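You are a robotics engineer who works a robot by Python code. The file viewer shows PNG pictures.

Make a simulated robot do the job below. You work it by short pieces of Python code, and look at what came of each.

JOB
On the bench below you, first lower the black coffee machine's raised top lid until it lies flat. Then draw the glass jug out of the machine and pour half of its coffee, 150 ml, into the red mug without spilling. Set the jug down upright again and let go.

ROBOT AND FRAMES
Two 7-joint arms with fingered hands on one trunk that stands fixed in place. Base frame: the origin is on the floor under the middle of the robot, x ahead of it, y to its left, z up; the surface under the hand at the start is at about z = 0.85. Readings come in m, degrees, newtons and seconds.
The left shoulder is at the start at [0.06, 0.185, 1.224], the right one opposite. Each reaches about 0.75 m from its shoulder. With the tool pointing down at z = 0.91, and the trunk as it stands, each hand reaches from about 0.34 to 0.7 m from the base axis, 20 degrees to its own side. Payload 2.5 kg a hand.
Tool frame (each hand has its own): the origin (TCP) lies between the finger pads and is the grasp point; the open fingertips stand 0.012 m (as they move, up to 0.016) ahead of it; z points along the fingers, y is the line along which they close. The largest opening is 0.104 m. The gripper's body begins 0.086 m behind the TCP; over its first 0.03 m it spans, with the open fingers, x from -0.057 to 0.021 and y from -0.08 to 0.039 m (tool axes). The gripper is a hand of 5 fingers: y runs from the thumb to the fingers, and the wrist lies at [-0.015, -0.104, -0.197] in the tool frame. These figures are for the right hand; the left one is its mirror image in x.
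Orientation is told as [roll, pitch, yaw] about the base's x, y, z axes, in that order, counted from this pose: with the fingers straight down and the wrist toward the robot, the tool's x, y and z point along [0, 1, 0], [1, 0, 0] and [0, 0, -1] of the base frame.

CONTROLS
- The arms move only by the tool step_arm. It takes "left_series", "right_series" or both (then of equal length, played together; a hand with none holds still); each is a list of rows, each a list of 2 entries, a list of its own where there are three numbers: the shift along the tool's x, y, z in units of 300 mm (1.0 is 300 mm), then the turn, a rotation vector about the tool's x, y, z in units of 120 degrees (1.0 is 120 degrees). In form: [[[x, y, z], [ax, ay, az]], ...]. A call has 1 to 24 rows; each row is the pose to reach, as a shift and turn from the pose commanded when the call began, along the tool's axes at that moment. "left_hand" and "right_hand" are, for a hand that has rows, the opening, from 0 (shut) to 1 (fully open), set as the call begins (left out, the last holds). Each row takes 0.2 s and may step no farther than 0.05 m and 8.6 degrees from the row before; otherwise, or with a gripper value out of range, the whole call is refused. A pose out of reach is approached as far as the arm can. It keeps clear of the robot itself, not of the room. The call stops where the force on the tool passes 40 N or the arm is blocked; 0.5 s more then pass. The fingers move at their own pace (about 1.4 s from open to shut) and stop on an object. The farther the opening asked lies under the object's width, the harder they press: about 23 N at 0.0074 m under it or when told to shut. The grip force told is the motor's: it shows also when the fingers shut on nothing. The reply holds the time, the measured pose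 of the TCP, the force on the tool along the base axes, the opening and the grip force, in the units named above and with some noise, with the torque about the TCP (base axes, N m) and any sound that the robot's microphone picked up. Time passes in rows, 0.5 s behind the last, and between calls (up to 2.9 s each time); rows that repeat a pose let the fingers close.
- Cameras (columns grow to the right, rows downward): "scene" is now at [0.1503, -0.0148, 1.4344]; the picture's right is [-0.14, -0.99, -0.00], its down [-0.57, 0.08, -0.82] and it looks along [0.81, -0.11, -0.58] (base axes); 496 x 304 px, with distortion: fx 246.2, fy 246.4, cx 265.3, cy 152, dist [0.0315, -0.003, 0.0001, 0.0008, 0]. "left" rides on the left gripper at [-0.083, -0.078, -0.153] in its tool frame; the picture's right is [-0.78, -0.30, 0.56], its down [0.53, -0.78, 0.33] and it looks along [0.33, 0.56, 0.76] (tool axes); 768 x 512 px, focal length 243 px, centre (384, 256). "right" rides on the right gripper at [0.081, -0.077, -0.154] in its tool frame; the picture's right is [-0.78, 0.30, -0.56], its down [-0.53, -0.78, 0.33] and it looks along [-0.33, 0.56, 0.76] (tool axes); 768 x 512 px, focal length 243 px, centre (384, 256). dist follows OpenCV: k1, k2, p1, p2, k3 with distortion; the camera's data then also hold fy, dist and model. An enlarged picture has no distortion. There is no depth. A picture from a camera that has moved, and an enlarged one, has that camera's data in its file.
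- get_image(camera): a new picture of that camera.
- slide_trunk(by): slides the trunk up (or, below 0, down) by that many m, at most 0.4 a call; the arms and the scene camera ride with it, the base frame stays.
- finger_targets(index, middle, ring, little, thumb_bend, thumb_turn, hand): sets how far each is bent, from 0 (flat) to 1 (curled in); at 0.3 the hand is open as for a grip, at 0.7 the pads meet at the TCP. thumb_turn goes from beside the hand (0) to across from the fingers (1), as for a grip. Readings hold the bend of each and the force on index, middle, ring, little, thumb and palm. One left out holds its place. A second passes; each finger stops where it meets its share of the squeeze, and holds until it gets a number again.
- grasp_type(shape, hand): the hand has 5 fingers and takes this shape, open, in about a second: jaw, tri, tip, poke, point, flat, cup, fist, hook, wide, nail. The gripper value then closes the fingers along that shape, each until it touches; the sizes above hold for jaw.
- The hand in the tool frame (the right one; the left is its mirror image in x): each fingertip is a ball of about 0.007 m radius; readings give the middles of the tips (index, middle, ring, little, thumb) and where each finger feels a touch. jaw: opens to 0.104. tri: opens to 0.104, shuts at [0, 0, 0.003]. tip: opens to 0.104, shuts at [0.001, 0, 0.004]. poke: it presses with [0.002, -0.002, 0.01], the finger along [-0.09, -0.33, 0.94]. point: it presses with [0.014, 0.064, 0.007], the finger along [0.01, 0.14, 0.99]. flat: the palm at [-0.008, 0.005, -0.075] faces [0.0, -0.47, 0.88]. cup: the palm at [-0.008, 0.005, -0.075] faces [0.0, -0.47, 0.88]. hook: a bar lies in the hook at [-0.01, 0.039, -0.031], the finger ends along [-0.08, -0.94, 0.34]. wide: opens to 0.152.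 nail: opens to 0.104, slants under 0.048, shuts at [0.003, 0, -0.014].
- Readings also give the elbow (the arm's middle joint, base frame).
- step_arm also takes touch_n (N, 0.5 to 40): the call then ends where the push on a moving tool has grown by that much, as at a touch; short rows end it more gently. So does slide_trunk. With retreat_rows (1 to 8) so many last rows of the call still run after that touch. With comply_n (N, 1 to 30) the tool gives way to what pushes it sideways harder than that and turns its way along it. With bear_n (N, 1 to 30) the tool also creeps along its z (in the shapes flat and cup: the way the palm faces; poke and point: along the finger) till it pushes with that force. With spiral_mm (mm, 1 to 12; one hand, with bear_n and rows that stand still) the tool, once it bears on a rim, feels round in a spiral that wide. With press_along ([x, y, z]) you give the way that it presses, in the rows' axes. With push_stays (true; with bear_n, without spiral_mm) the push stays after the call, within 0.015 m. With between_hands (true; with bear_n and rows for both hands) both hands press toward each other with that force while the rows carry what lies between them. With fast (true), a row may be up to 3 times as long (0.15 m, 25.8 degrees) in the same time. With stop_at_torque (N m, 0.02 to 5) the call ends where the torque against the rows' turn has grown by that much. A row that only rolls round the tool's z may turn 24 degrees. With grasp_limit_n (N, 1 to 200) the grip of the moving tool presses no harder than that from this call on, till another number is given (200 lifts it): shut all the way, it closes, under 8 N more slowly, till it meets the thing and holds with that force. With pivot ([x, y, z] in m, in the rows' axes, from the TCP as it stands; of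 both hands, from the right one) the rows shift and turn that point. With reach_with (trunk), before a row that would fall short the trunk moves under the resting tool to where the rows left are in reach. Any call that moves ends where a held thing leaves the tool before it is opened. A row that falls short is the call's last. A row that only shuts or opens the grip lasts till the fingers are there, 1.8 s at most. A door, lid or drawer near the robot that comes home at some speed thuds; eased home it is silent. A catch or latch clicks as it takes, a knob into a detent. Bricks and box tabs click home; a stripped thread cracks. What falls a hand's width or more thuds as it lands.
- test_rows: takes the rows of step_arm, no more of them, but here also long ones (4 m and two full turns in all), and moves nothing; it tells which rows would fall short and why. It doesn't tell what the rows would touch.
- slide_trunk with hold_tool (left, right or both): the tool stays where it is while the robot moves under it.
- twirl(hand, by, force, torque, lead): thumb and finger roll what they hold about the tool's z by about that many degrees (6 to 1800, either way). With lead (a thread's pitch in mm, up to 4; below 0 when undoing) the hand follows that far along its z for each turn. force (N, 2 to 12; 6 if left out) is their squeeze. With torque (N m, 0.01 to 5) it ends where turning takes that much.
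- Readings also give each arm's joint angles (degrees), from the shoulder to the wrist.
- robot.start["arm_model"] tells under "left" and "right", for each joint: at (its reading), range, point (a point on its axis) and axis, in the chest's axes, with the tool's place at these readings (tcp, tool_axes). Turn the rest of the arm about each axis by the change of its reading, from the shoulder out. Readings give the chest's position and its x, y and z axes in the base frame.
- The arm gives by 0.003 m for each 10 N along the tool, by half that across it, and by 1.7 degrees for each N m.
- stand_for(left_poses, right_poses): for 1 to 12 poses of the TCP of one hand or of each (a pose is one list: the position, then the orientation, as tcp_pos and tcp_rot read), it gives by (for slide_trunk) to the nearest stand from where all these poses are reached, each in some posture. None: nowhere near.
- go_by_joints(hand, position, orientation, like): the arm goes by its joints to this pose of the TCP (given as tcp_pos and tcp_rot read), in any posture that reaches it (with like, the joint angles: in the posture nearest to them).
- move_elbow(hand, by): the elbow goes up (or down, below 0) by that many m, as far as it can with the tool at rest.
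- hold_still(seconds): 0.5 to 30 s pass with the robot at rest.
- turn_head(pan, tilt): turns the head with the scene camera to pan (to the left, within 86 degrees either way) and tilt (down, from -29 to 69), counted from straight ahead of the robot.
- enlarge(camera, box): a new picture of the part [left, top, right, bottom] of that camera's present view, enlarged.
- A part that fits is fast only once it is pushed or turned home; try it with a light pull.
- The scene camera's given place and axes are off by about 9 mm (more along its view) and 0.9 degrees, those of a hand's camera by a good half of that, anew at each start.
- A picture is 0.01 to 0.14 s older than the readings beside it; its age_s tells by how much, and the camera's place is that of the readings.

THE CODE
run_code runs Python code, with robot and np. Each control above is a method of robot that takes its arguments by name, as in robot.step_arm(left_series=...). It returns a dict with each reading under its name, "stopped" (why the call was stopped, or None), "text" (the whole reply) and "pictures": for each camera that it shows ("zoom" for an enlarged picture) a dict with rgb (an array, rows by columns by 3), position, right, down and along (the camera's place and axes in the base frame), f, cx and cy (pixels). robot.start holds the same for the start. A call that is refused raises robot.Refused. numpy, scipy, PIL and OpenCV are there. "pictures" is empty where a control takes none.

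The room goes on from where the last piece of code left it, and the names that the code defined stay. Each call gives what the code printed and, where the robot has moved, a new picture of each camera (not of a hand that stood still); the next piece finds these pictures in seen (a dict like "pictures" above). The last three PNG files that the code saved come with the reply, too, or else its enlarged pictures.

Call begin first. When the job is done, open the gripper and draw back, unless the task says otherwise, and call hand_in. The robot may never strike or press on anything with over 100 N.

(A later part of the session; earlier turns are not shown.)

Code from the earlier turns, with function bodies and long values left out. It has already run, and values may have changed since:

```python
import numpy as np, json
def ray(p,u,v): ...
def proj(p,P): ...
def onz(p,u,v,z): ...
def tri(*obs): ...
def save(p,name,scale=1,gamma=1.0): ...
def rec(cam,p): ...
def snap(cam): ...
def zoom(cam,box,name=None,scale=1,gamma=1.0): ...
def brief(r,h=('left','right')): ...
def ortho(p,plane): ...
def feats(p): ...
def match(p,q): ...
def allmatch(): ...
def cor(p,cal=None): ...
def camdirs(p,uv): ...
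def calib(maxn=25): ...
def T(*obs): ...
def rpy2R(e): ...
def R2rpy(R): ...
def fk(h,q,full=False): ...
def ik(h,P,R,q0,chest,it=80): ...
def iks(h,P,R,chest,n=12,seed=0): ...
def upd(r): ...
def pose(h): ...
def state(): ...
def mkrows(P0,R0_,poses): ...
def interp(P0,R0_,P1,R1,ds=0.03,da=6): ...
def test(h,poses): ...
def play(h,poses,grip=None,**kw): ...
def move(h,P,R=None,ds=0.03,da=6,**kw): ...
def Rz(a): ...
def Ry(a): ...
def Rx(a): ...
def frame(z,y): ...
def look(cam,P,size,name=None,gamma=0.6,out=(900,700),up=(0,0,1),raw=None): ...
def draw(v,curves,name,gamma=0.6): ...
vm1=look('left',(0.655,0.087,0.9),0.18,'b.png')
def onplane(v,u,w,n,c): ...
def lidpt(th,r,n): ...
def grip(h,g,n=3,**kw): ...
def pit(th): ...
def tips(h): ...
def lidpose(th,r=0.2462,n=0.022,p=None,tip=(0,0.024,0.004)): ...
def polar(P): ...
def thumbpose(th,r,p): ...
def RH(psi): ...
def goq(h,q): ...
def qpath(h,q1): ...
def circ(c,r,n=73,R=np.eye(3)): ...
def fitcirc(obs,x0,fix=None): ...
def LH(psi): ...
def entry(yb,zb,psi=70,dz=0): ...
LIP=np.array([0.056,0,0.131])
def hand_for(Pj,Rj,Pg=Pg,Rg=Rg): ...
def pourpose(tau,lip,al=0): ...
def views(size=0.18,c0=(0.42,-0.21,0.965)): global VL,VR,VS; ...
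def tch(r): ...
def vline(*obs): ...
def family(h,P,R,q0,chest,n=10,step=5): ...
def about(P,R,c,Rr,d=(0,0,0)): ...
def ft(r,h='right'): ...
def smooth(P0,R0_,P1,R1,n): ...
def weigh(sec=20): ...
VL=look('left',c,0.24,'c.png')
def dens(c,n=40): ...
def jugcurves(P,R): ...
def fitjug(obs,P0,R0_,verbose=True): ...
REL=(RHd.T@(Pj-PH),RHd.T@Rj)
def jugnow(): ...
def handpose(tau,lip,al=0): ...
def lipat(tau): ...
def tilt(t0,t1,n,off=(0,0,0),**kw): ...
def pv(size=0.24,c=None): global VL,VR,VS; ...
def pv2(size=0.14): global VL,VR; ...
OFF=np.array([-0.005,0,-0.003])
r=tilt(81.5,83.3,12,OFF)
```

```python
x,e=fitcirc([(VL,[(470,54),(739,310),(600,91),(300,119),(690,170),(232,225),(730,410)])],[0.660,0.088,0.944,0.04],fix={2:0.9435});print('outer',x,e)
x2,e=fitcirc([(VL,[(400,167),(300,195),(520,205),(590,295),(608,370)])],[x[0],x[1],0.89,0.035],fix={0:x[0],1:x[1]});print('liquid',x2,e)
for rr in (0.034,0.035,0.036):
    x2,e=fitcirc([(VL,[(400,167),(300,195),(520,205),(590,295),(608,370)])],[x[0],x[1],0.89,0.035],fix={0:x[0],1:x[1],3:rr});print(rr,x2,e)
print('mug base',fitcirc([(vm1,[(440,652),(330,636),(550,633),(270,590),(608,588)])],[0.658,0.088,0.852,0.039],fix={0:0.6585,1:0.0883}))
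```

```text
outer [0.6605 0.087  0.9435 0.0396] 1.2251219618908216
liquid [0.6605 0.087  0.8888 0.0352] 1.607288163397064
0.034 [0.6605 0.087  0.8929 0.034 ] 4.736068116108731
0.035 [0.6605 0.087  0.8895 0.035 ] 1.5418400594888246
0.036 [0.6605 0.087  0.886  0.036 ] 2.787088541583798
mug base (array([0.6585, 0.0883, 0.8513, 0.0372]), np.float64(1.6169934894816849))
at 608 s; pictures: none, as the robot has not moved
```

```python
P,R=pose('left');Pj_,Rj_=jugnow();lp=Pj_+Rj_@LIP
r=play('left',[about(P,R,lp,Ry(0.5*k/5)) for k in range(1,6)]);brief(r,'left')
upd(robot.hold_still(seconds=10))
ws=[weigh(30)[2] for k in range(3)];print('poured',(6.70+np.mean(ws))/9.81*1000)
pv2()
```

```text
t 610.0 stopped None
left pos [0.5857, 0.0215, 1.0969] rot [-53.8, 64.8, 42.8] F [0.0, -0.2, -5.9] T [-0.34, -0.14, -0.02] w 0.0404 ff [0.1, 0.0, 1.5, 4.2, 0.0, 1.7] q [81.6, 29.2, -56.6, 71.3, 89.8, -76.4, 124.6] elb [0.305, 0.3011, 1.1371]
mean F [0.03, 0.01, -5.3] T [-0.36, -0.16, -0.04] right [0.04, -0.01, -0.05]
mean F [-0.01, 0.01, -5.25] T [-0.39, -0.16, -0.01] right [0.02, -0.01, -0.02]
mean F [0.0, 0.0, -5.26] T [-0.34, -0.14, 0.01] right [0.0, -0.06, -0.04]
poured 145.769622833843
lip [0.6377 0.0877 0.9608] tau 84.18584472289587
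at 710 s; pictures: scene, a.png, c.png
```

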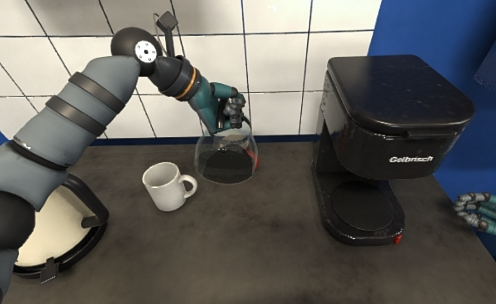

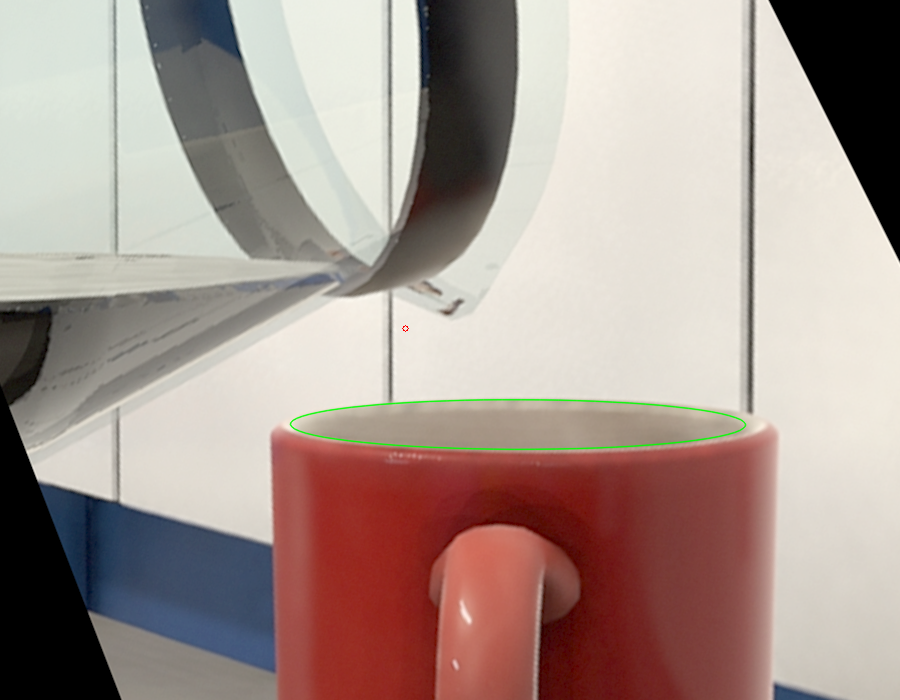

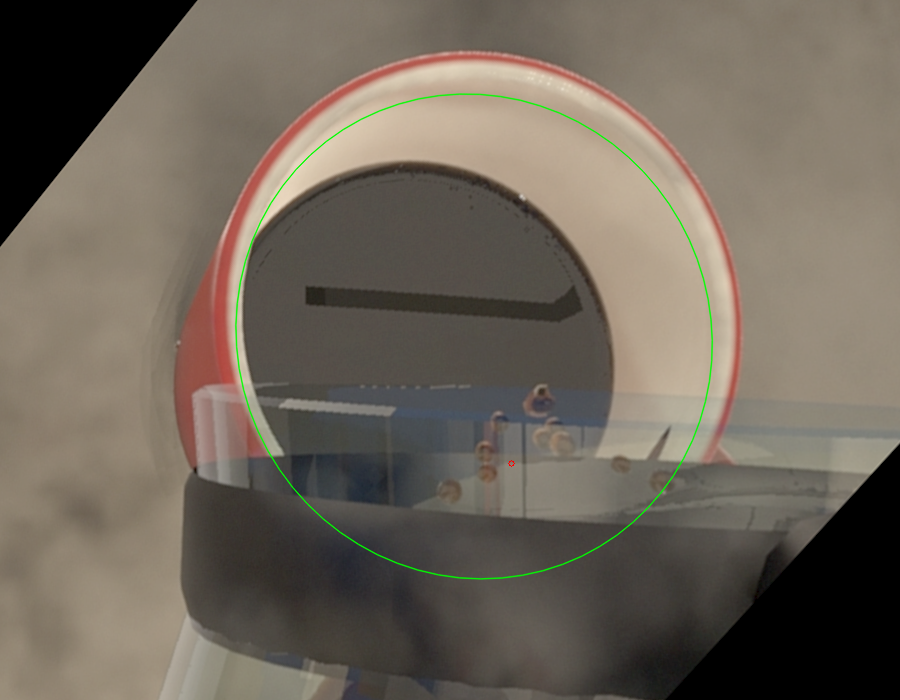

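```python
P,R=pose('left');Pj_,Rj_=jugnow();lp=Pj_+Rj_@LIP
r=play('left',[about(P,R,lp,Ry(0.25*k/5),[0.0004*k,0,0]) for k in range(1,6)]);brief(r,'left')
upd(robot.hold_still(seconds=10))
ws=[weigh(30)[2] for k in range(2)];print('poured',(6.70+np.mean(ws))/9.81*1000)
P,R=pose('left');Pj_,Rj_=jugnow();tau=np.degrees(np.arccos(Rj_[2,2]));print(tau,Pj_+Rj_@LIP)
OFF=np.array([-0.004,0,-0.002])
r=tilt(tau,62,24,OFF);brief(r,'left');tch(r)
ws=[weigh(30)[2] for k in range(2)];print('poured',(6.70+np.mean(ws))/9.81*1000)
pv2()
```

```text
t 711.5 stopped None
left pos [0.5887, 0.022, 1.0961] rot [-53.6, 64.7, 42.8] F [-0.5, -0.5, -5.0] T [-0.33, -0.15, -0.01] w 0.0404 ff [0.0, 0.0, 1.6, 3.9, 0.1, 1.5] q [81.7, 28.8, -56.6, 70.1, 89.8, -76.4, 123.8] elb [0.3025, 0.3001, 1.1391]
mean F [-0.01, 0.0, -5.26] T [-0.36, -0.14, -0.03] right [-0.04, 0.03, 0.0]
mean F [0.01, 0.0, -5.27] T [-0.34, -0.12, -0.03] right [-0.05, -0.01, 0.02]
poured 146.27930682976557
84.18584472289587 [0.6407 0.088  0.9602]
t 786.9 stopped None
left pos [0.5433, 0.0233, 1.0748] rot [-75.3, 46.4, 24.5] F [0.5, 0.4, -5.0] T [-0.36, 0.03, 0.02] w 0.0404 ff [10.0, 0.0, 2.5, 2.6, 0.1, 1.5] q [66.6, 44.4, -56.3, 104.2, 70.8, -55.2, 132.6] elb [0.2544, 0.3604, 1.0958]
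{'left_finger_force': 7.9, 'left_bend': [0.94, 1.0, 0.99, 0.97, 1.0, 0.79], 'left_fingertips': [[0.0015, -0.0129, -0.0474], [0.0099, -0.0066, -0.0579], [0.0262, -0.0088, -0.0613], [0.0327, -0.0283, -0.0603], [-0.0246, 0.0331, -0.0309]], 'left_touch': [[-0.0169, 0.0214, -0.0497], None, [0.0262, -0.0056, -0.0643], [0.0478, 0.0068, -0.0704], None]}
mean F [0.04, 0.03, -5.27] T [-0.35, 0.02, -0.02] right [0.02, 0.04, 0.02]
mean F [0.02, 0.06, -5.28] T [-0.32, 0.06, -0.04] right [0.02, -0.01, -0.01]
poured 145.25993883792046
lip [0.6422 0.0887 0.968 ] tau 62.322129291017994
at 848 s; pictures: scene, left, a.png, c.png
```

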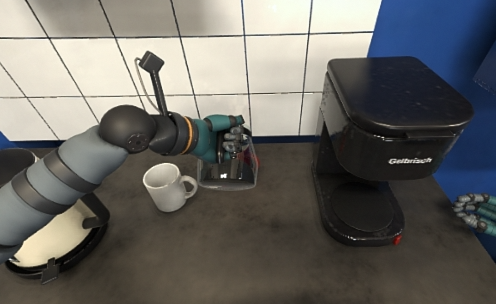

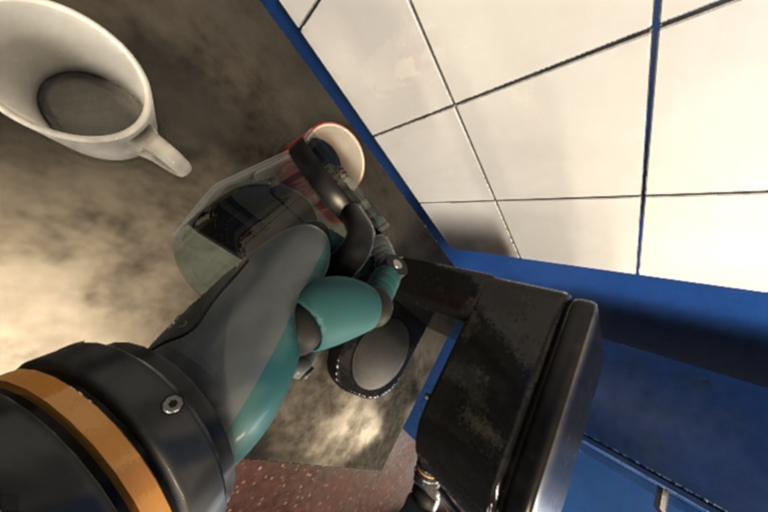

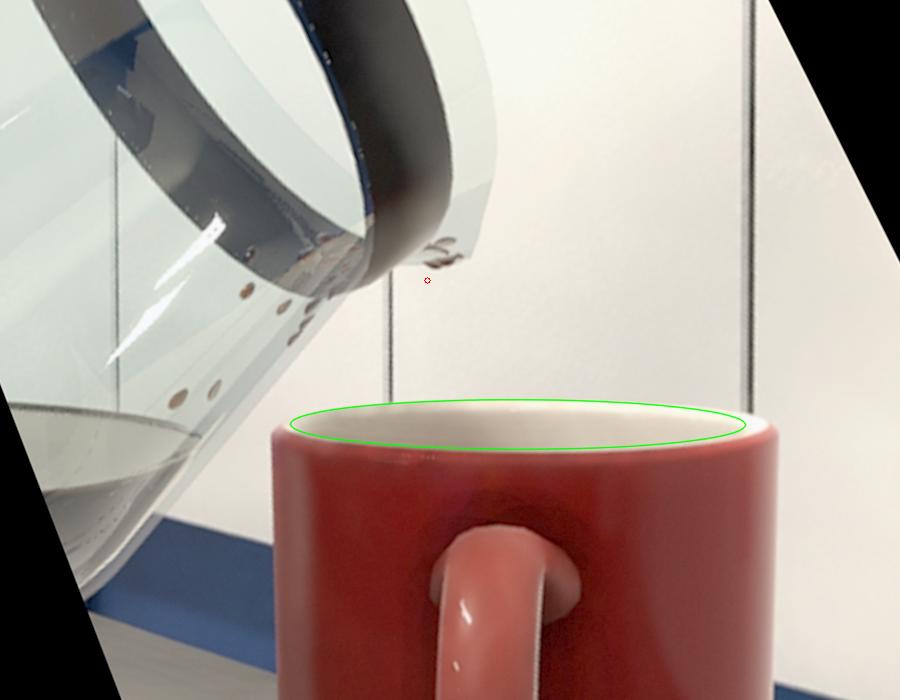

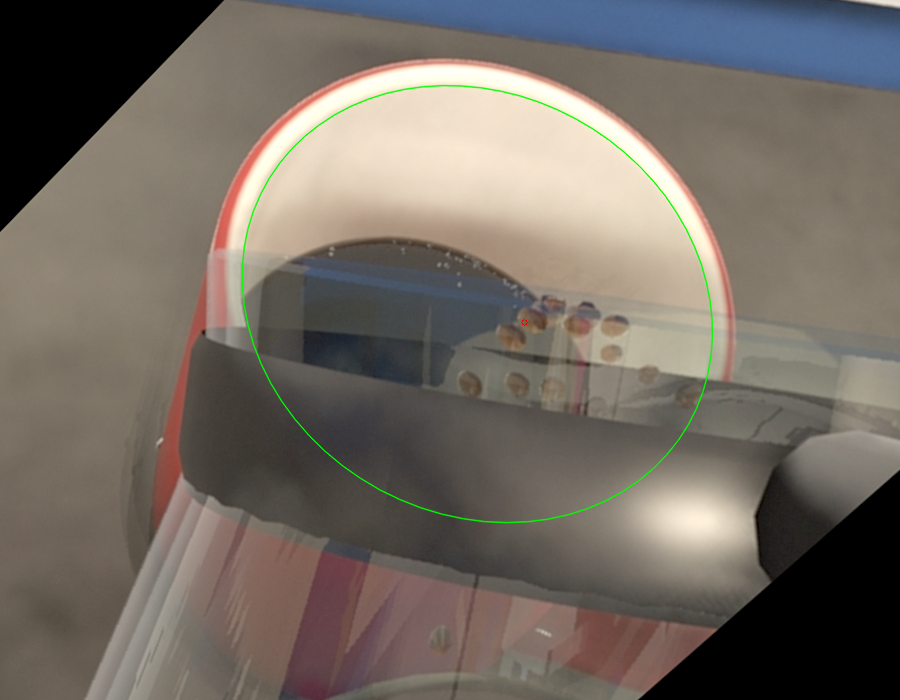

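```python
OFF=np.array([-0.004,0,-0.002])
def taunow():
    ts=[]
    for k in range(3):
        upd(robot.hold_still(seconds=0.5));ts.append(np.degrees(np.arccos(jugnow()[1][2,2])))
    return np.mean(ts)
r=tilt(62.3,78,20,OFF);r=tilt(78,83.6,20,OFF);brief(r,'left')
upd(robot.hold_still(seconds=6));print(taunow())
ws=[weigh(30)[2] for k in range(2)];print('poured',(6.705+np.mean(ws))/9.81*1000)
pv2()
```

```text
t 856.9 stopped None
left pos [0.5881, 0.0236, 1.0986] rot [-53.9, 64.4, 42.2] F [-0.4, -0.3, -5.6] T [-0.37, -0.09, 0.02] w 0.0407 ff [0.0, 0.0, 1.2, 3.2, 0.1, 2.2] q [81.0, 28.8, -55.4, 70.5, 88.9, -77.0, 123.3] elb [0.3054, 0.3013, 1.1356]
83.80441789061699
mean F [0.01, -0.01, -5.24] T [-0.35, -0.17, -0.03] right [0.01, -0.03, 0.0]
mean F [0.0, -0.01, -5.25] T [-0.36, -0.12, -0.01] right [-0.01, -0.04, 0.05]
poured 148.82772680937816
lip [0.6413 0.0895 0.9632] tau 83.80441789061699
at 925 s; pictures: scene, left, a.png, c.png
```

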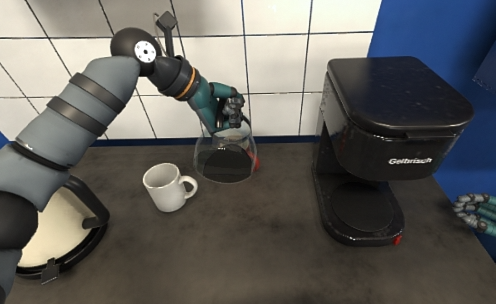

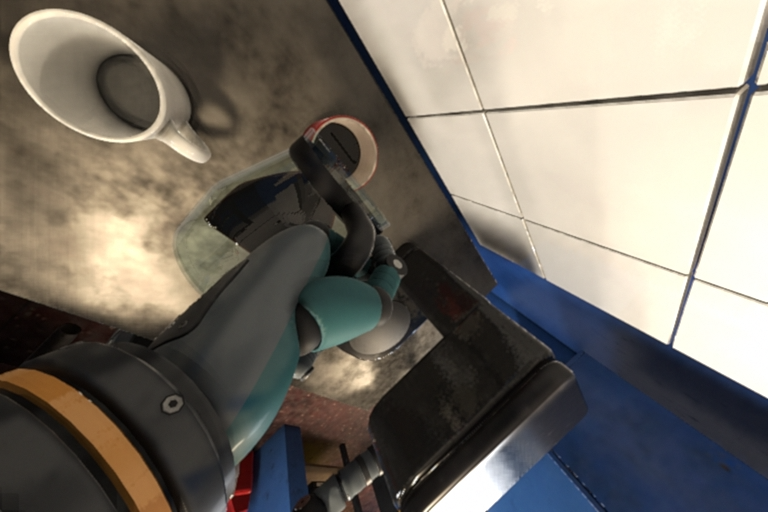

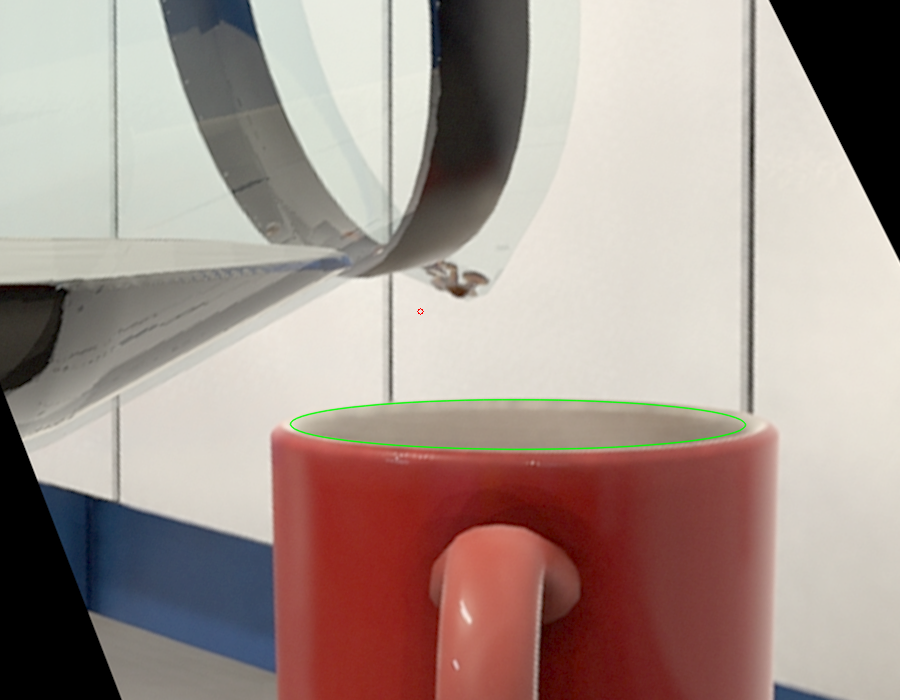

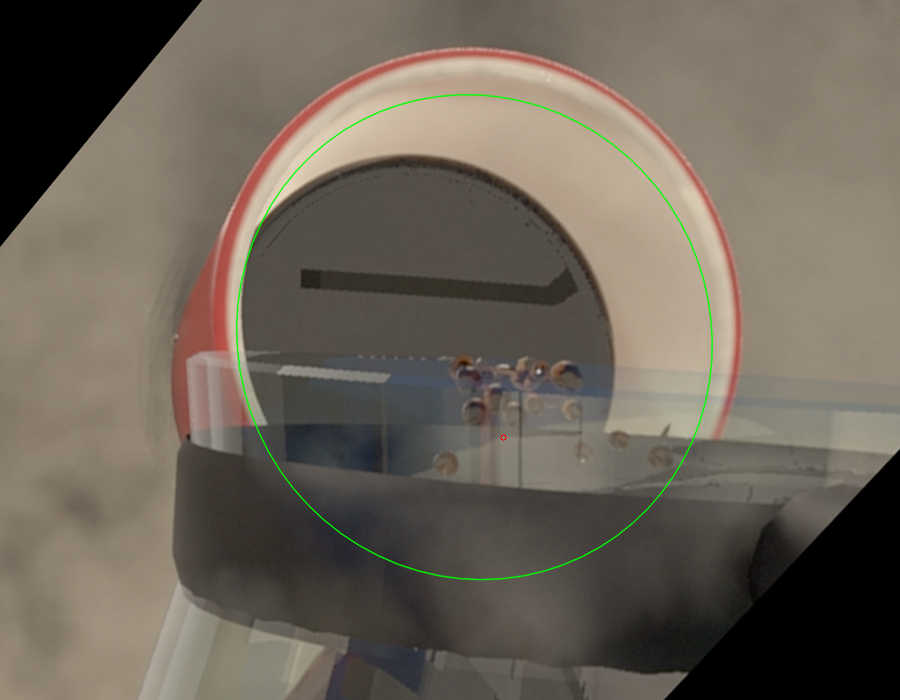

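```python
r=tilt(83.7,60,24,OFF);upd(robot.hold_still(seconds=3))
r=tilt(60,30,24,OFF);brief(r,'left')
r=tilt(30,3,24,OFF);brief(r,'left');tch(r)
def jugpose(Pj,tau,al=0):
    Rj=Rz(al)@Ry(tau);R=Rj@REL[1].T;return np.array(Pj)-R@REL[0],R
SET=np.array([0.43,0.05,0.85])
ps=[jugpose(SET+[0,0,0.05],3),jugpose(SET,3)]
print(test('left',ps).split('\n')[0])
for P,R in ps: print(P,P+R@[0.015,-0.104,-0.197],P+R@[0.058,-0.02,-0.12])
P,R=pose('left')
r=play('left',smooth(P,R,*ps[0],18));brief(r,'left')
ws=[weigh(30)[2] for k in range(1)];print('poured',(6.705+np.mean(ws))/9.81*1000)
pv(0.3)
```

```text
t 939.5 stopped None
left pos [0.4732, 0.0231, 1.0516] rot [-88.7, 16.3, 17.7] F [0.4, 0.1, -4.9] T [-0.36, 0.25, -0.01] w 0.0407 ff [13.0, 0.0, 5.2, 0.2, 0.0, 1.7] q [33.9, 52.2, -47.9, 127.4, 15.6, -32.3, 147.3] elb [0.1697, 0.3902, 1.0236]
t 944.6 stopped None
left pos [0.4297, 0.0237, 1.0216] rot [-96.5, -10.0, 16.7] F [0.3, 0.6, -3.8] T [-0.35, 0.36, -0.02] w 0.0405 ff [17.7, 0.1, 13.8, 0.0, 0.1, 3.1] q [-1.8, 33.8, -25.6, 120.9, -24.3, 0.0, 139.9] elb [0.0707, 0.3302, 0.9328]
{'left_finger_force': 17.3, 'left_bend': [0.94, 1.0, 1.0, 1.0, 1.0, 0.79], 'left_fingertips': [[0.0015, -0.0129, -0.0474], [0.0099, -0.0066, -0.0579], [0.024, -0.0095, -0.0622], [0.0379, -0.0248, -0.0664], [-0.0246, 0.0331, -0.0309]], 'left_touch': [[-0.0163, 0.0221, -0.0546], None, [0.0335, 0.0313, -0.0625], None, None]}
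every row is in reach
[ 0.3505 -0.0157  0.9973] [0.2017 0.1416 0.9428] [0.3102 0.0898 0.9237]
[ 0.3505 -0.0157  0.9473] [0.2017 0.1416 0.8928] [0.3102 0.0898 0.8737]
t 948.6 stopped None
left pos [0.3495, -0.0171, 0.9967] rot [-96.6, -10.3, 17.3] F [0.1, 0.3, -5.7] T [-0.37, 0.37, -0.02] w 0.0405 ff [17.6, 0.1, 13.6, 0.1, 0.1, 3.1] q [-21.3, 22.8, -25.8, 128.3, -31.9, 3.7, 127.7] elb [-0.017, 0.2844, 0.9221]
mean F [0.06, 0.02, -5.23] T [-0.34, 0.37, -0.02] right [0.05, 0.0, -0.07]
poured 150.35677879714572
lip [0.4914 0.0493 1.0286] eul [0.065  2.4995 0.2485]
at 979 s; pictures: scene, left, a.png, b.png, c.png
```

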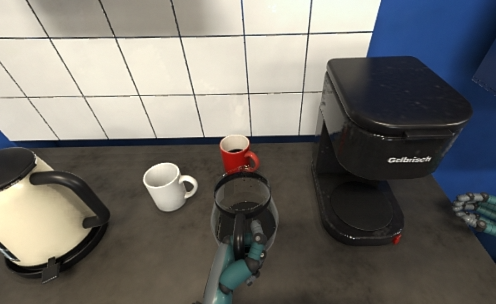

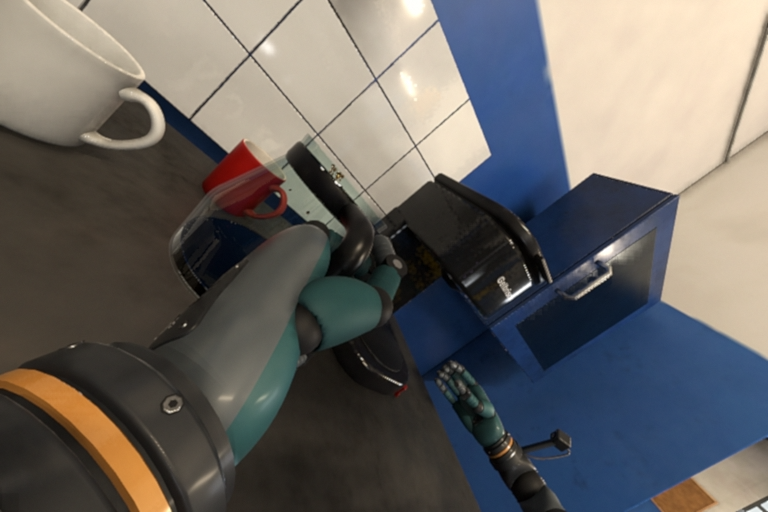

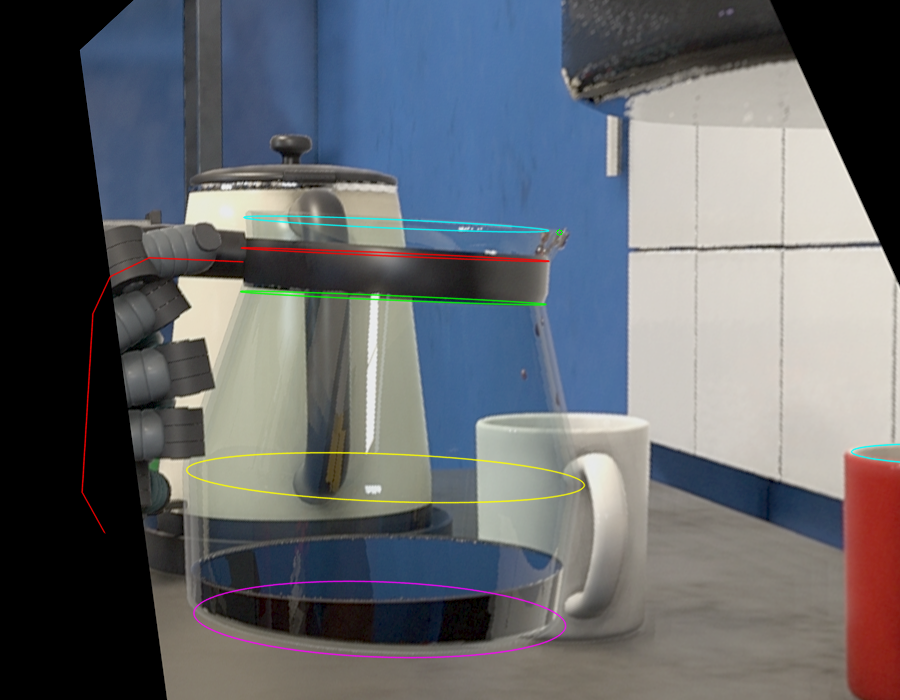

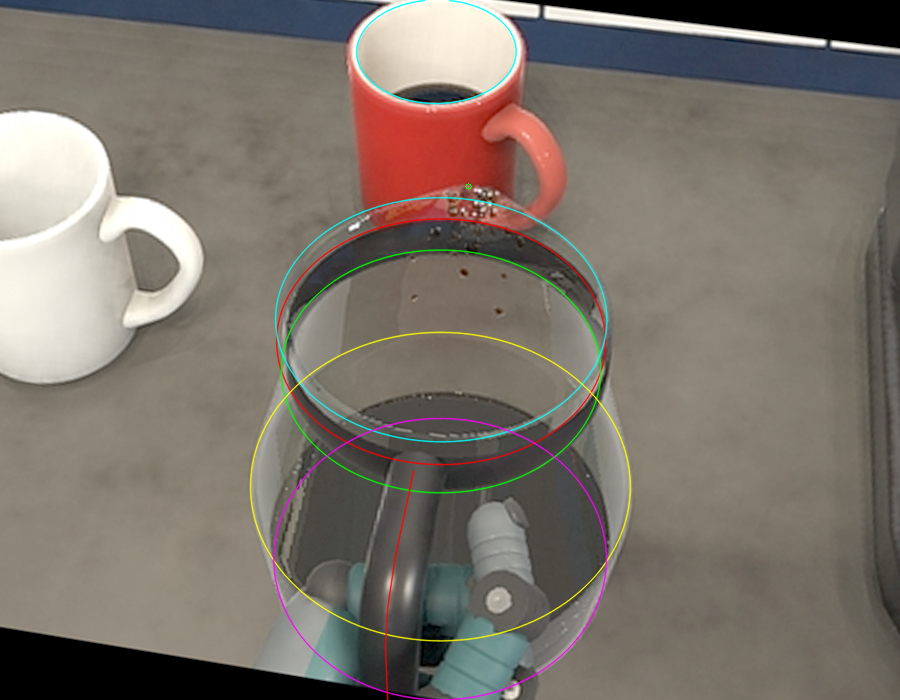

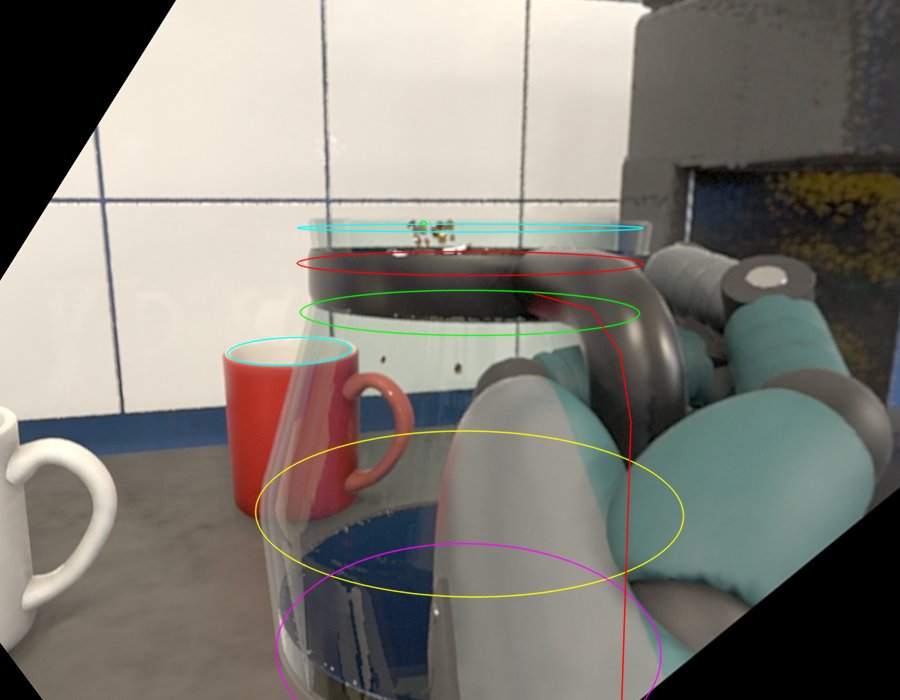

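```python
P,R=pose('left')
r=play('left',smooth(P,R,P+[0,0,-0.035],R,12),touch_n=3);brief(r,'left')
P,R=pose('left')
r=play('left',[(P+[0,0,-0.001*k],R) for k in range(1,21)],touch_n=2.5);brief(r,'left');tch(r)
r=upd(robot.hold_still(seconds=2));brief(r,'left');tch(r);print(jugnow()[0])
pv(0.24)
```

```text
t 981.3 stopped None
left pos [0.3501, -0.0181, 0.9613] rot [-96.6, -10.0, 17.3] F [-0.1, -0.7, -5.6] T [-0.34, 0.36, 0.01] w 0.0405 ff [17.6, 0.0, 13.4, 0.1, 0.1, 3.1] q [-24.1, 17.4, -22.5, 120.7, -36.7, 13.0, 129.1] elb [-0.0308, 0.2598, 0.9185]
t 985.7 stopped stopped in row 19 (left hand): the force on the tool changed by as much as was asked; the commanded pose now lies on the row's line, as far along as the tool got
left pos [0.3502, -0.0166, 0.9464] rot [-96.5, -10.9, 17.3] F [0.4, 0.3, -3.4] T [-0.25, 0.14, 0.0] w 0.0408 ff [0.0, 0.0, 3.1, 0.3, 0.0, 1.9] q [-24.4, 15.1, -20.8, 116.2, -36.1, 18.0, 126.6] elb [-0.032, 0.2487, 0.9173]
{'left_finger_force': 3.0, 'left_bend': [0.94, 1.0, 1.0, 1.0, 1.0, 0.79], 'left_fingertips': [[0.0015, -0.0129, -0.0474], [0.0099, -0.0066, -0.0579], [0.026, -0.0116, -0.064], [0.0382, -0.0243, -0.0666], [-0.0246, 0.0331, -0.0309]], 'left_touch': [None, None, [0.0268, -0.0077, -0.0671], [0.0476, 0.0061, -0.0704], None]}
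t 987.7 stopped None
left pos [0.3501, -0.0167, 0.9462] rot [-96.4, -10.6, 17.3] F [-0.4, -0.6, -3.8] T [-0.29, 0.18, -0.04] w 0.0408 ff [11.1, 0.0, 8.2, 1.5, 0.1, 2.3] q [-24.4, 15.2, -20.9, 116.3, -36.0, 17.8, 126.8] elb [-0.0332, 0.2477, 0.9181]
{'left_mean force': [-0.02, -0.27, -3.6], 'left_finger_force': 11.7, 'left_bend': [0.94, 1.0, 0.99, 1.0, 1.0, 0.79], 'left_fingertips': [[0.0015, -0.0129, -0.0474], [0.0099, -0.0066, -0.0579], [0.0243, -0.0079, -0.062], [0.0381, -0.0233, -0.0675], [-0.0246, 0.0331, -0.0309]], 'left_touch': [[-0.017, 0.0209, -0.0518], None, [0.0343, 0.0317, -0.0631], [0.048, 0.0069, -0.0697], None]}
[0.4305 0.05   0.8504]
lip [0.4917 0.0495 0.979 ] eul [0.3411 2.2702 0.2963]
at 988 s; pictures: scene, left, a.png, b.png, c.png
```

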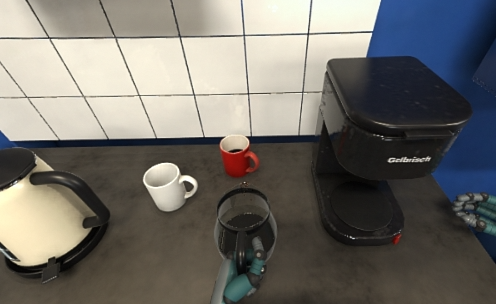

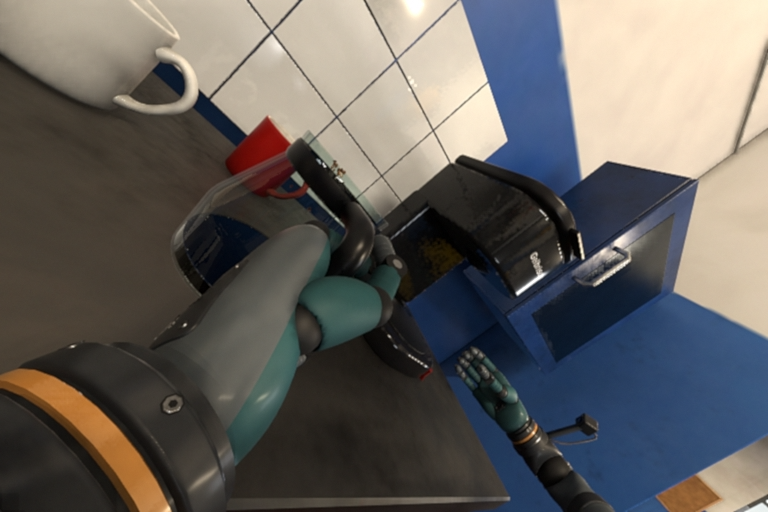

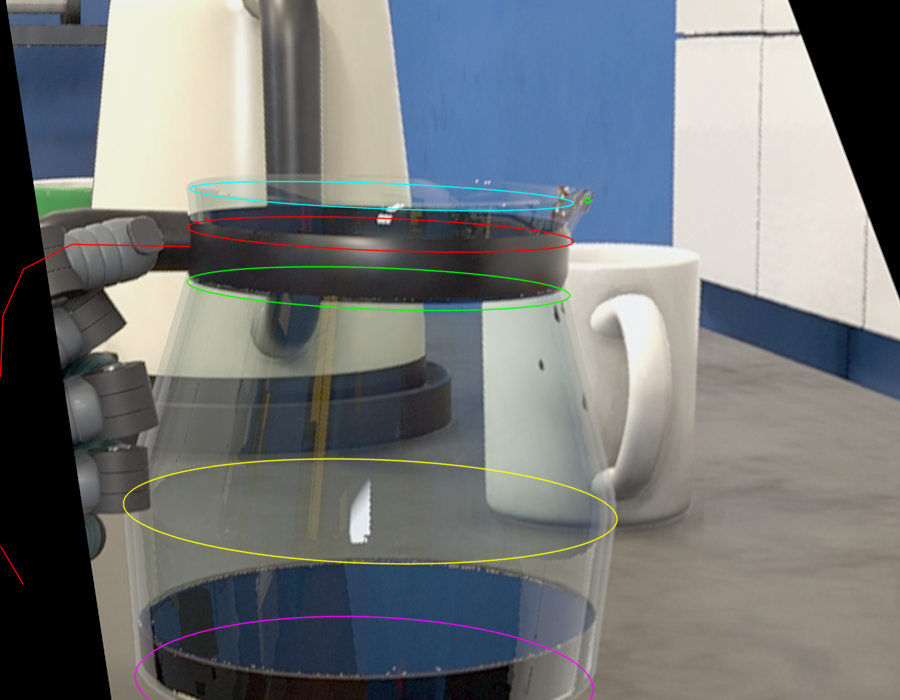

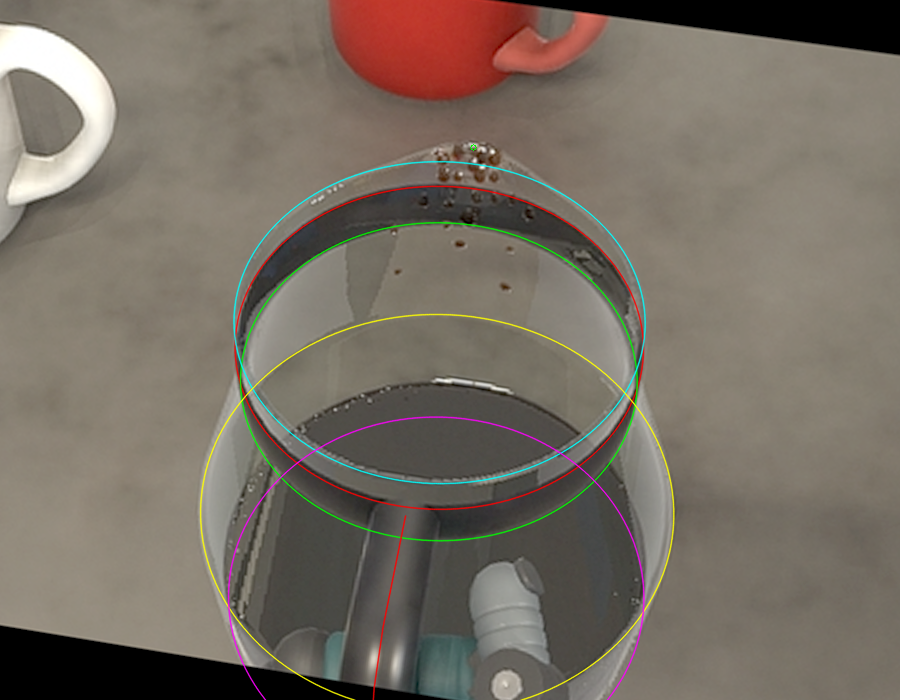

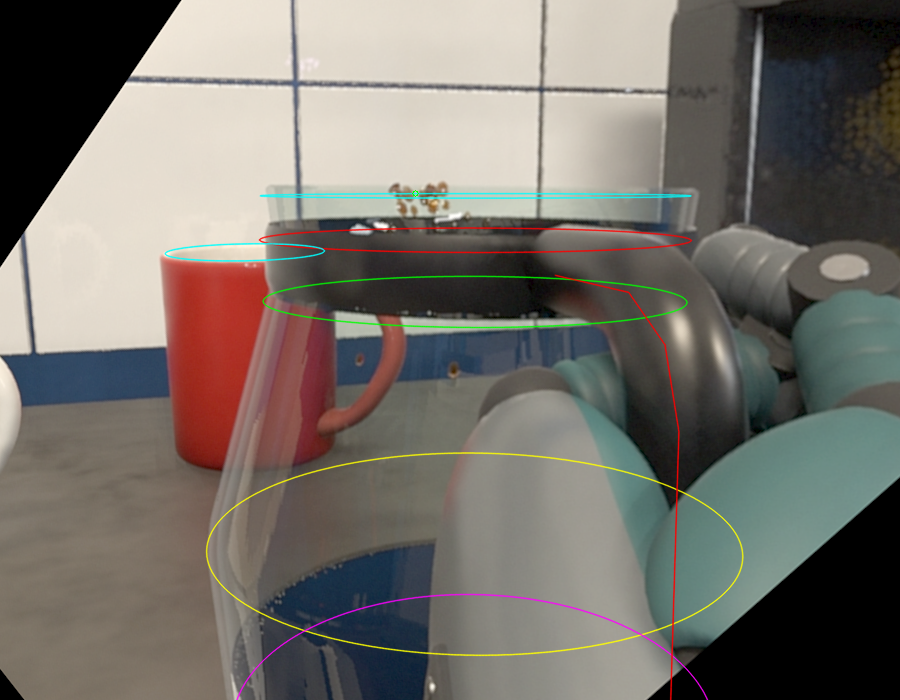

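```python
P,R=pose('left');c=P+R@np.array([-0.017,0.022,-0.054])
r=move('left',*about(P,R,c,Ry(1.5),[0,0,-0.002]),ds=0.0007,da=0.4);r=upd(robot.hold_still(seconds=2));brief(r,'left');tch(r)
r=upd(robot.finger_targets(thumb_bend=0.3,thumb_turn=1.0,hand='left'));brief(r,'left');tch(r)
r=upd(robot.finger_targets(index=0.82,middle=0.86,ring=0.85,little=0.8,hand='left'));r=upd(robot.hold_still(seconds=1));brief(r,'left');tch(r)
upd(robot.turn_head(pan=8,tilt=58))
VS=look('scene',(0.37,0.04,0.93),0.22,'b.png')
VL=look('left',(0.34,0.05,0.94),0.18,'c.png')
```

```text
t 991.0 stopped None
left pos [0.35, -0.017, 0.9447] rot [-96.0, -8.9, 17.2] F [-0.9, -0.2, -2.1] T [-0.21, 0.04, -0.01] w 0.0408 ff [0.0, 0.0, 2.1, 0.7, 0.0, 1.6] q [-24.4, 16.5, -21.9, 117.5, -35.8, 15.3, 127.9] elb [-0.03, 0.2556, 0.9211]
{'left_mean force': [-0.07, -0.06, -2.6], 'left_finger_force': 1.9, 'left_bend': [0.94, 1.0, 1.0, 1.0, 1.0, 0.79], 'left_fingertips': [[0.0015, -0.0129, -0.0474], [0.0099, -0.0066, -0.0579], [0.0259, -0.0103, -0.0614], [0.0381, -0.0233, -0.0675], [-0.0246, 0.0331, -0.0309]], 'left_touch': [None, None, [0.0256, -0.0053, -0.0666], [0.0482, 0.0069, -0.0702], None]}
t 992.3 stopped None
left pos [0.3501, -0.0169, 0.9447] rot [-96.0, -9.0, 17.2] F [-0.6, -0.1, -2.8] T [-0.22, 0.04, -0.01] w 0.0486 ff [3.2, 0.0, 3.7, 0.5, 0.0, 2.1] q [-24.4, 16.5, -21.8, 117.4, -35.7, 15.4, 127.9] elb [-0.03, 0.2556, 0.9211]
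{'left_mean force': [-0.09, 0.1, -2.84], 'left_finger_force': 4.4, 'left_bend': [0.94, 1.0, 1.0, 1.0, 0.34, 1.0], 'left_fingertips': [[0.0016, -0.0145, -0.0471], [0.0103, -0.0063, -0.0578], [0.0243, -0.01, -0.0625], [0.0381, -0.0233, -0.0675], [-0.0005, -0.0518, 0.003]], 'left_touch': [[-0.0162, 0.0214, -0.0627], None, [0.025, -0.0055, -0.0662], [0.0477, 0.0067, -0.0701], None]}
t 994.7 stopped None
left pos [0.3503, -0.0175, 0.9427] rot [-96.3, -8.1, 17.1] F [0.9, 0.3, -4.1] T [-0.2, 0.16, 0.04] w 0.0333 ff [5.8, 0.0, 3.7, 0.0, 0.0, 0.1] q [-24.4, 16.6, -22.0, 117.4, -35.4, 15.1, 128.3] elb [-0.0302, 0.2528, 0.9171]
{'left_mean force': [0.14, -0.11, -1.37], 'left_finger_force': 4.7, 'left_bend': [0.82, 0.86, 0.84, 0.82, 0.33, 0.98], 'left_fingertips': [[-0.0036, -0.0163, -0.0181], [0.0093, -0.0135, -0.0304], [0.0247, -0.0144, -0.0292], [0.0349, -0.0157, -0.0282], [-0.0004, -0.0596, 0.003]], 'left_touch': [[-0.0147, 0.0212, -0.0618], None, [0.0324, 0.0356, -0.0652], None, None]}
at 996 s; pictures: scene, b.png, c.png
```

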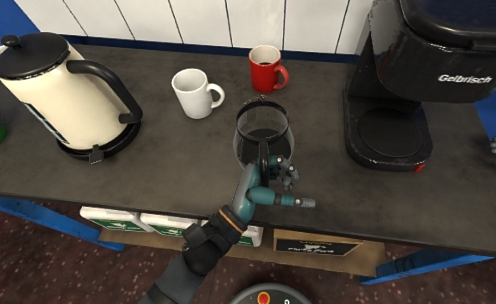

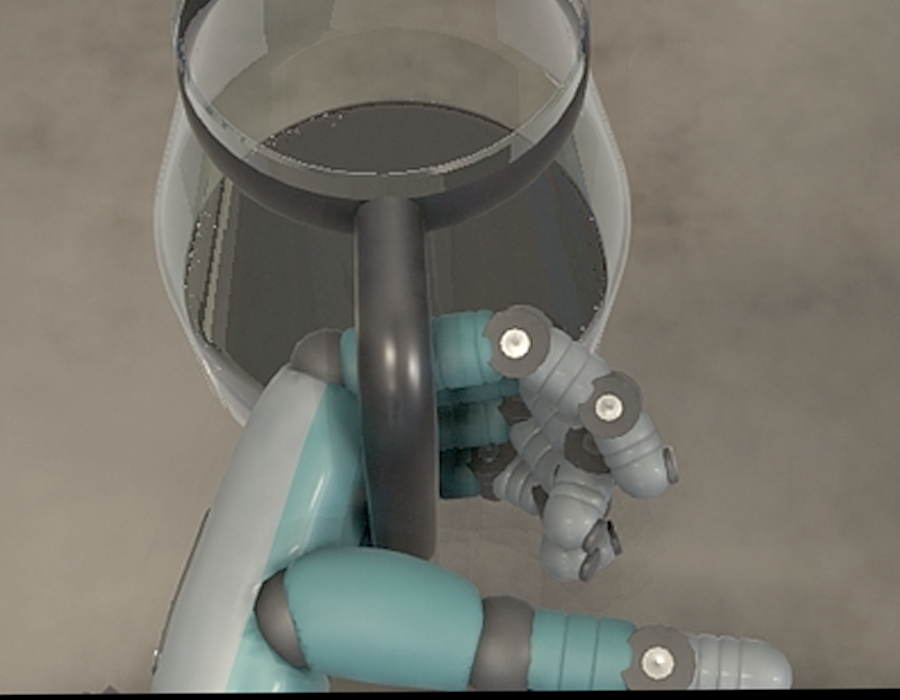

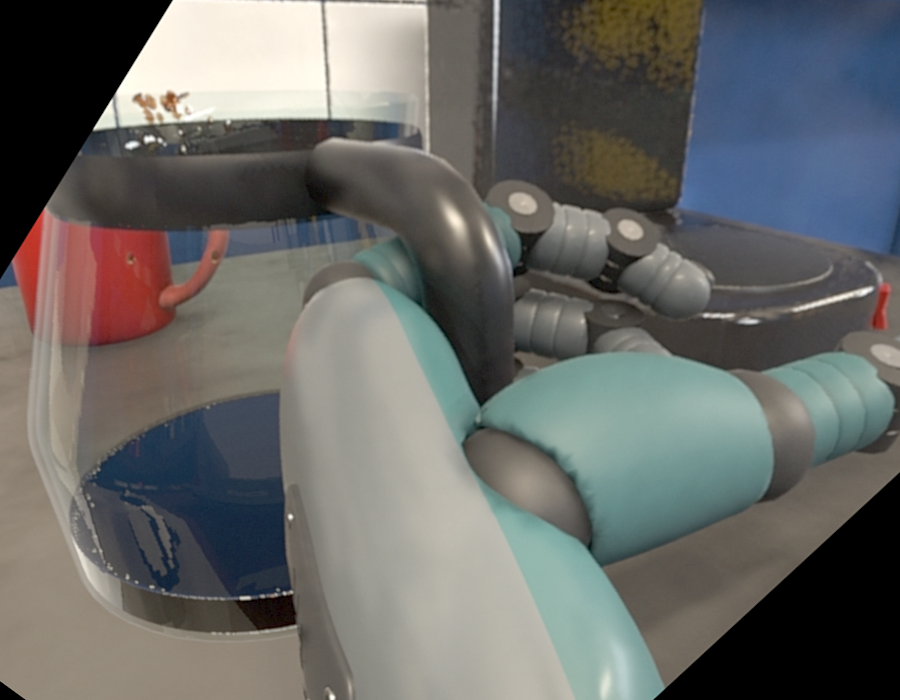

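```python
x,e=vline((VS,403,450),(VL,479,340));print(x,Pj:=jugnow()[0])
BAR=np.array([0.333,0.050,0.9365]) if np.linalg.norm(x-[0.333,0.05])>0.008 else np.r_[x,0.9365]
print(BAR,entry(0.002,-0.056))
r=move('left',*entry(0.002,-0.056),ds=0.0015,da=0.8);brief(r,'left');tch(r)
r=upd(robot.finger_targets(index=0.69,middle=0.78,ring=0.77,little=0.69,hand='left'));brief(r,'left');tch(r)
r=move('left',*entry(0.002,-0.035),ds=0.003,touch_n=3);brief(r,'left');tch(r)
VS=look('scene',(0.37,0.04,0.93),0.22,'b.png')
VL=look('left',(0.34,0.05,0.94),0.18,'c.png')
```

```text
[0.3344 0.0468] [0.4267 0.048  0.8434]
[0.3344 0.0468 0.9365] (array([ 0.3516, -0.0065,  0.9365]), array([[ 0.    ,  0.9397,  0.342 ],
       [ 0.    ,  0.342 , -0.9397],
       [-1.    ,  0.    ,  0.    ]]))
t 999.5 stopped None
left pos [0.351, -0.006, 0.9383] rot [-89.9, -1.0, 19.9] F [-0.2, 1.0, 2.3] T [0.2, -0.06, -0.04] w 0.0349 ff [0.1, 0.9, 4.4, 5.3, 0.0, 0.6] q [-24.6, 24.4, -26.3, 125.6, -33.7, -2.3, 131.6] elb [-0.0274, 0.2887, 0.9289]
{'left_finger_force': 5.3, 'left_bend': [0.82, 0.86, 0.86, 0.8, 0.33, 0.99], 'left_fingertips': [[-0.0026, -0.0154, -0.0189], [0.0093, -0.0135, -0.0304], [0.0226, -0.0174, -0.0345], [0.0342, -0.014, -0.0249], [-0.0004, -0.0596, 0.003]], 'left_touch': [None, [0.0126, 0.0399, -0.0592], [0.0315, 0.0343, -0.0597], [0.0494, 0.0121, -0.0666], None]}
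t 1000.8 stopped None
left pos [0.3513, -0.006, 0.938] rot [-89.8, -0.9, 19.9] F [0.9, -0.1, 3.1] T [0.26, -0.11, -0.06] w 0.0434 ff [0.0, 1.8, 0.0, 3.3, 0.0, 0.0] q [-24.5, 24.6, -26.5, 125.7, -33.6, -2.7, 131.6] elb [-0.0272, 0.2886, 0.9314]
{'left_mean force': [0.42, -0.71, 3.43], 'left_finger_force': 2.1, 'left_bend': [0.74, 0.78, 0.79, 0.74, 0.3, 0.98], 'left_fingertips': [[-0.0046, -0.0023, -0.0029], [0.0106, -0.0077, -0.012], [0.0251, -0.0145, -0.0172], [0.037, -0.0014, -0.0142], [-0.0004, -0.0596, 0.003]], 'left_touch': [None, [0.0139, 0.0407, -0.0615], None, [0.0496, 0.0124, -0.0659], None]}
t 1001.9 stopped stopped in row 3 (left hand): the force on the tool changed by as much as was asked; the commanded pose now lies on the row's line, as far along as the tool got
left pos [0.3488, -0.0029, 0.9374] rot [-89.5, -1.0, 19.8] F [1.5, -0.2, 2.9] T [0.21, -0.23, -0.1] w 0.053 ff [0.0, 2.4, 3.1, 7.3, 0.0, 0.0] q [-24.9, 25.4, -26.0, 126.0, -33.1, -2.4, 131.6] elb [-0.0298, 0.2925, 0.9315]
{'left_finger_force': 6.6, 'left_bend': [0.7, 0.78, 0.77, 0.68, 0.33, 0.98], 'left_fingertips': [[-0.0065, 0.0085, 0.0022], [0.0106, -0.0077, -0.012], [0.0254, -0.0088, -0.0129], [0.0419, 0.0084, -0.0106], [0.0003, -0.0603, 0.001]], 'left_touch': [None, [0.0121, 0.041, -0.0597], [0.0316, 0.0357, -0.0602], [0.0497, 0.0143, -0.0646], None]}
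at 1002 s; pictures: scene, left, b.png, c.png
```

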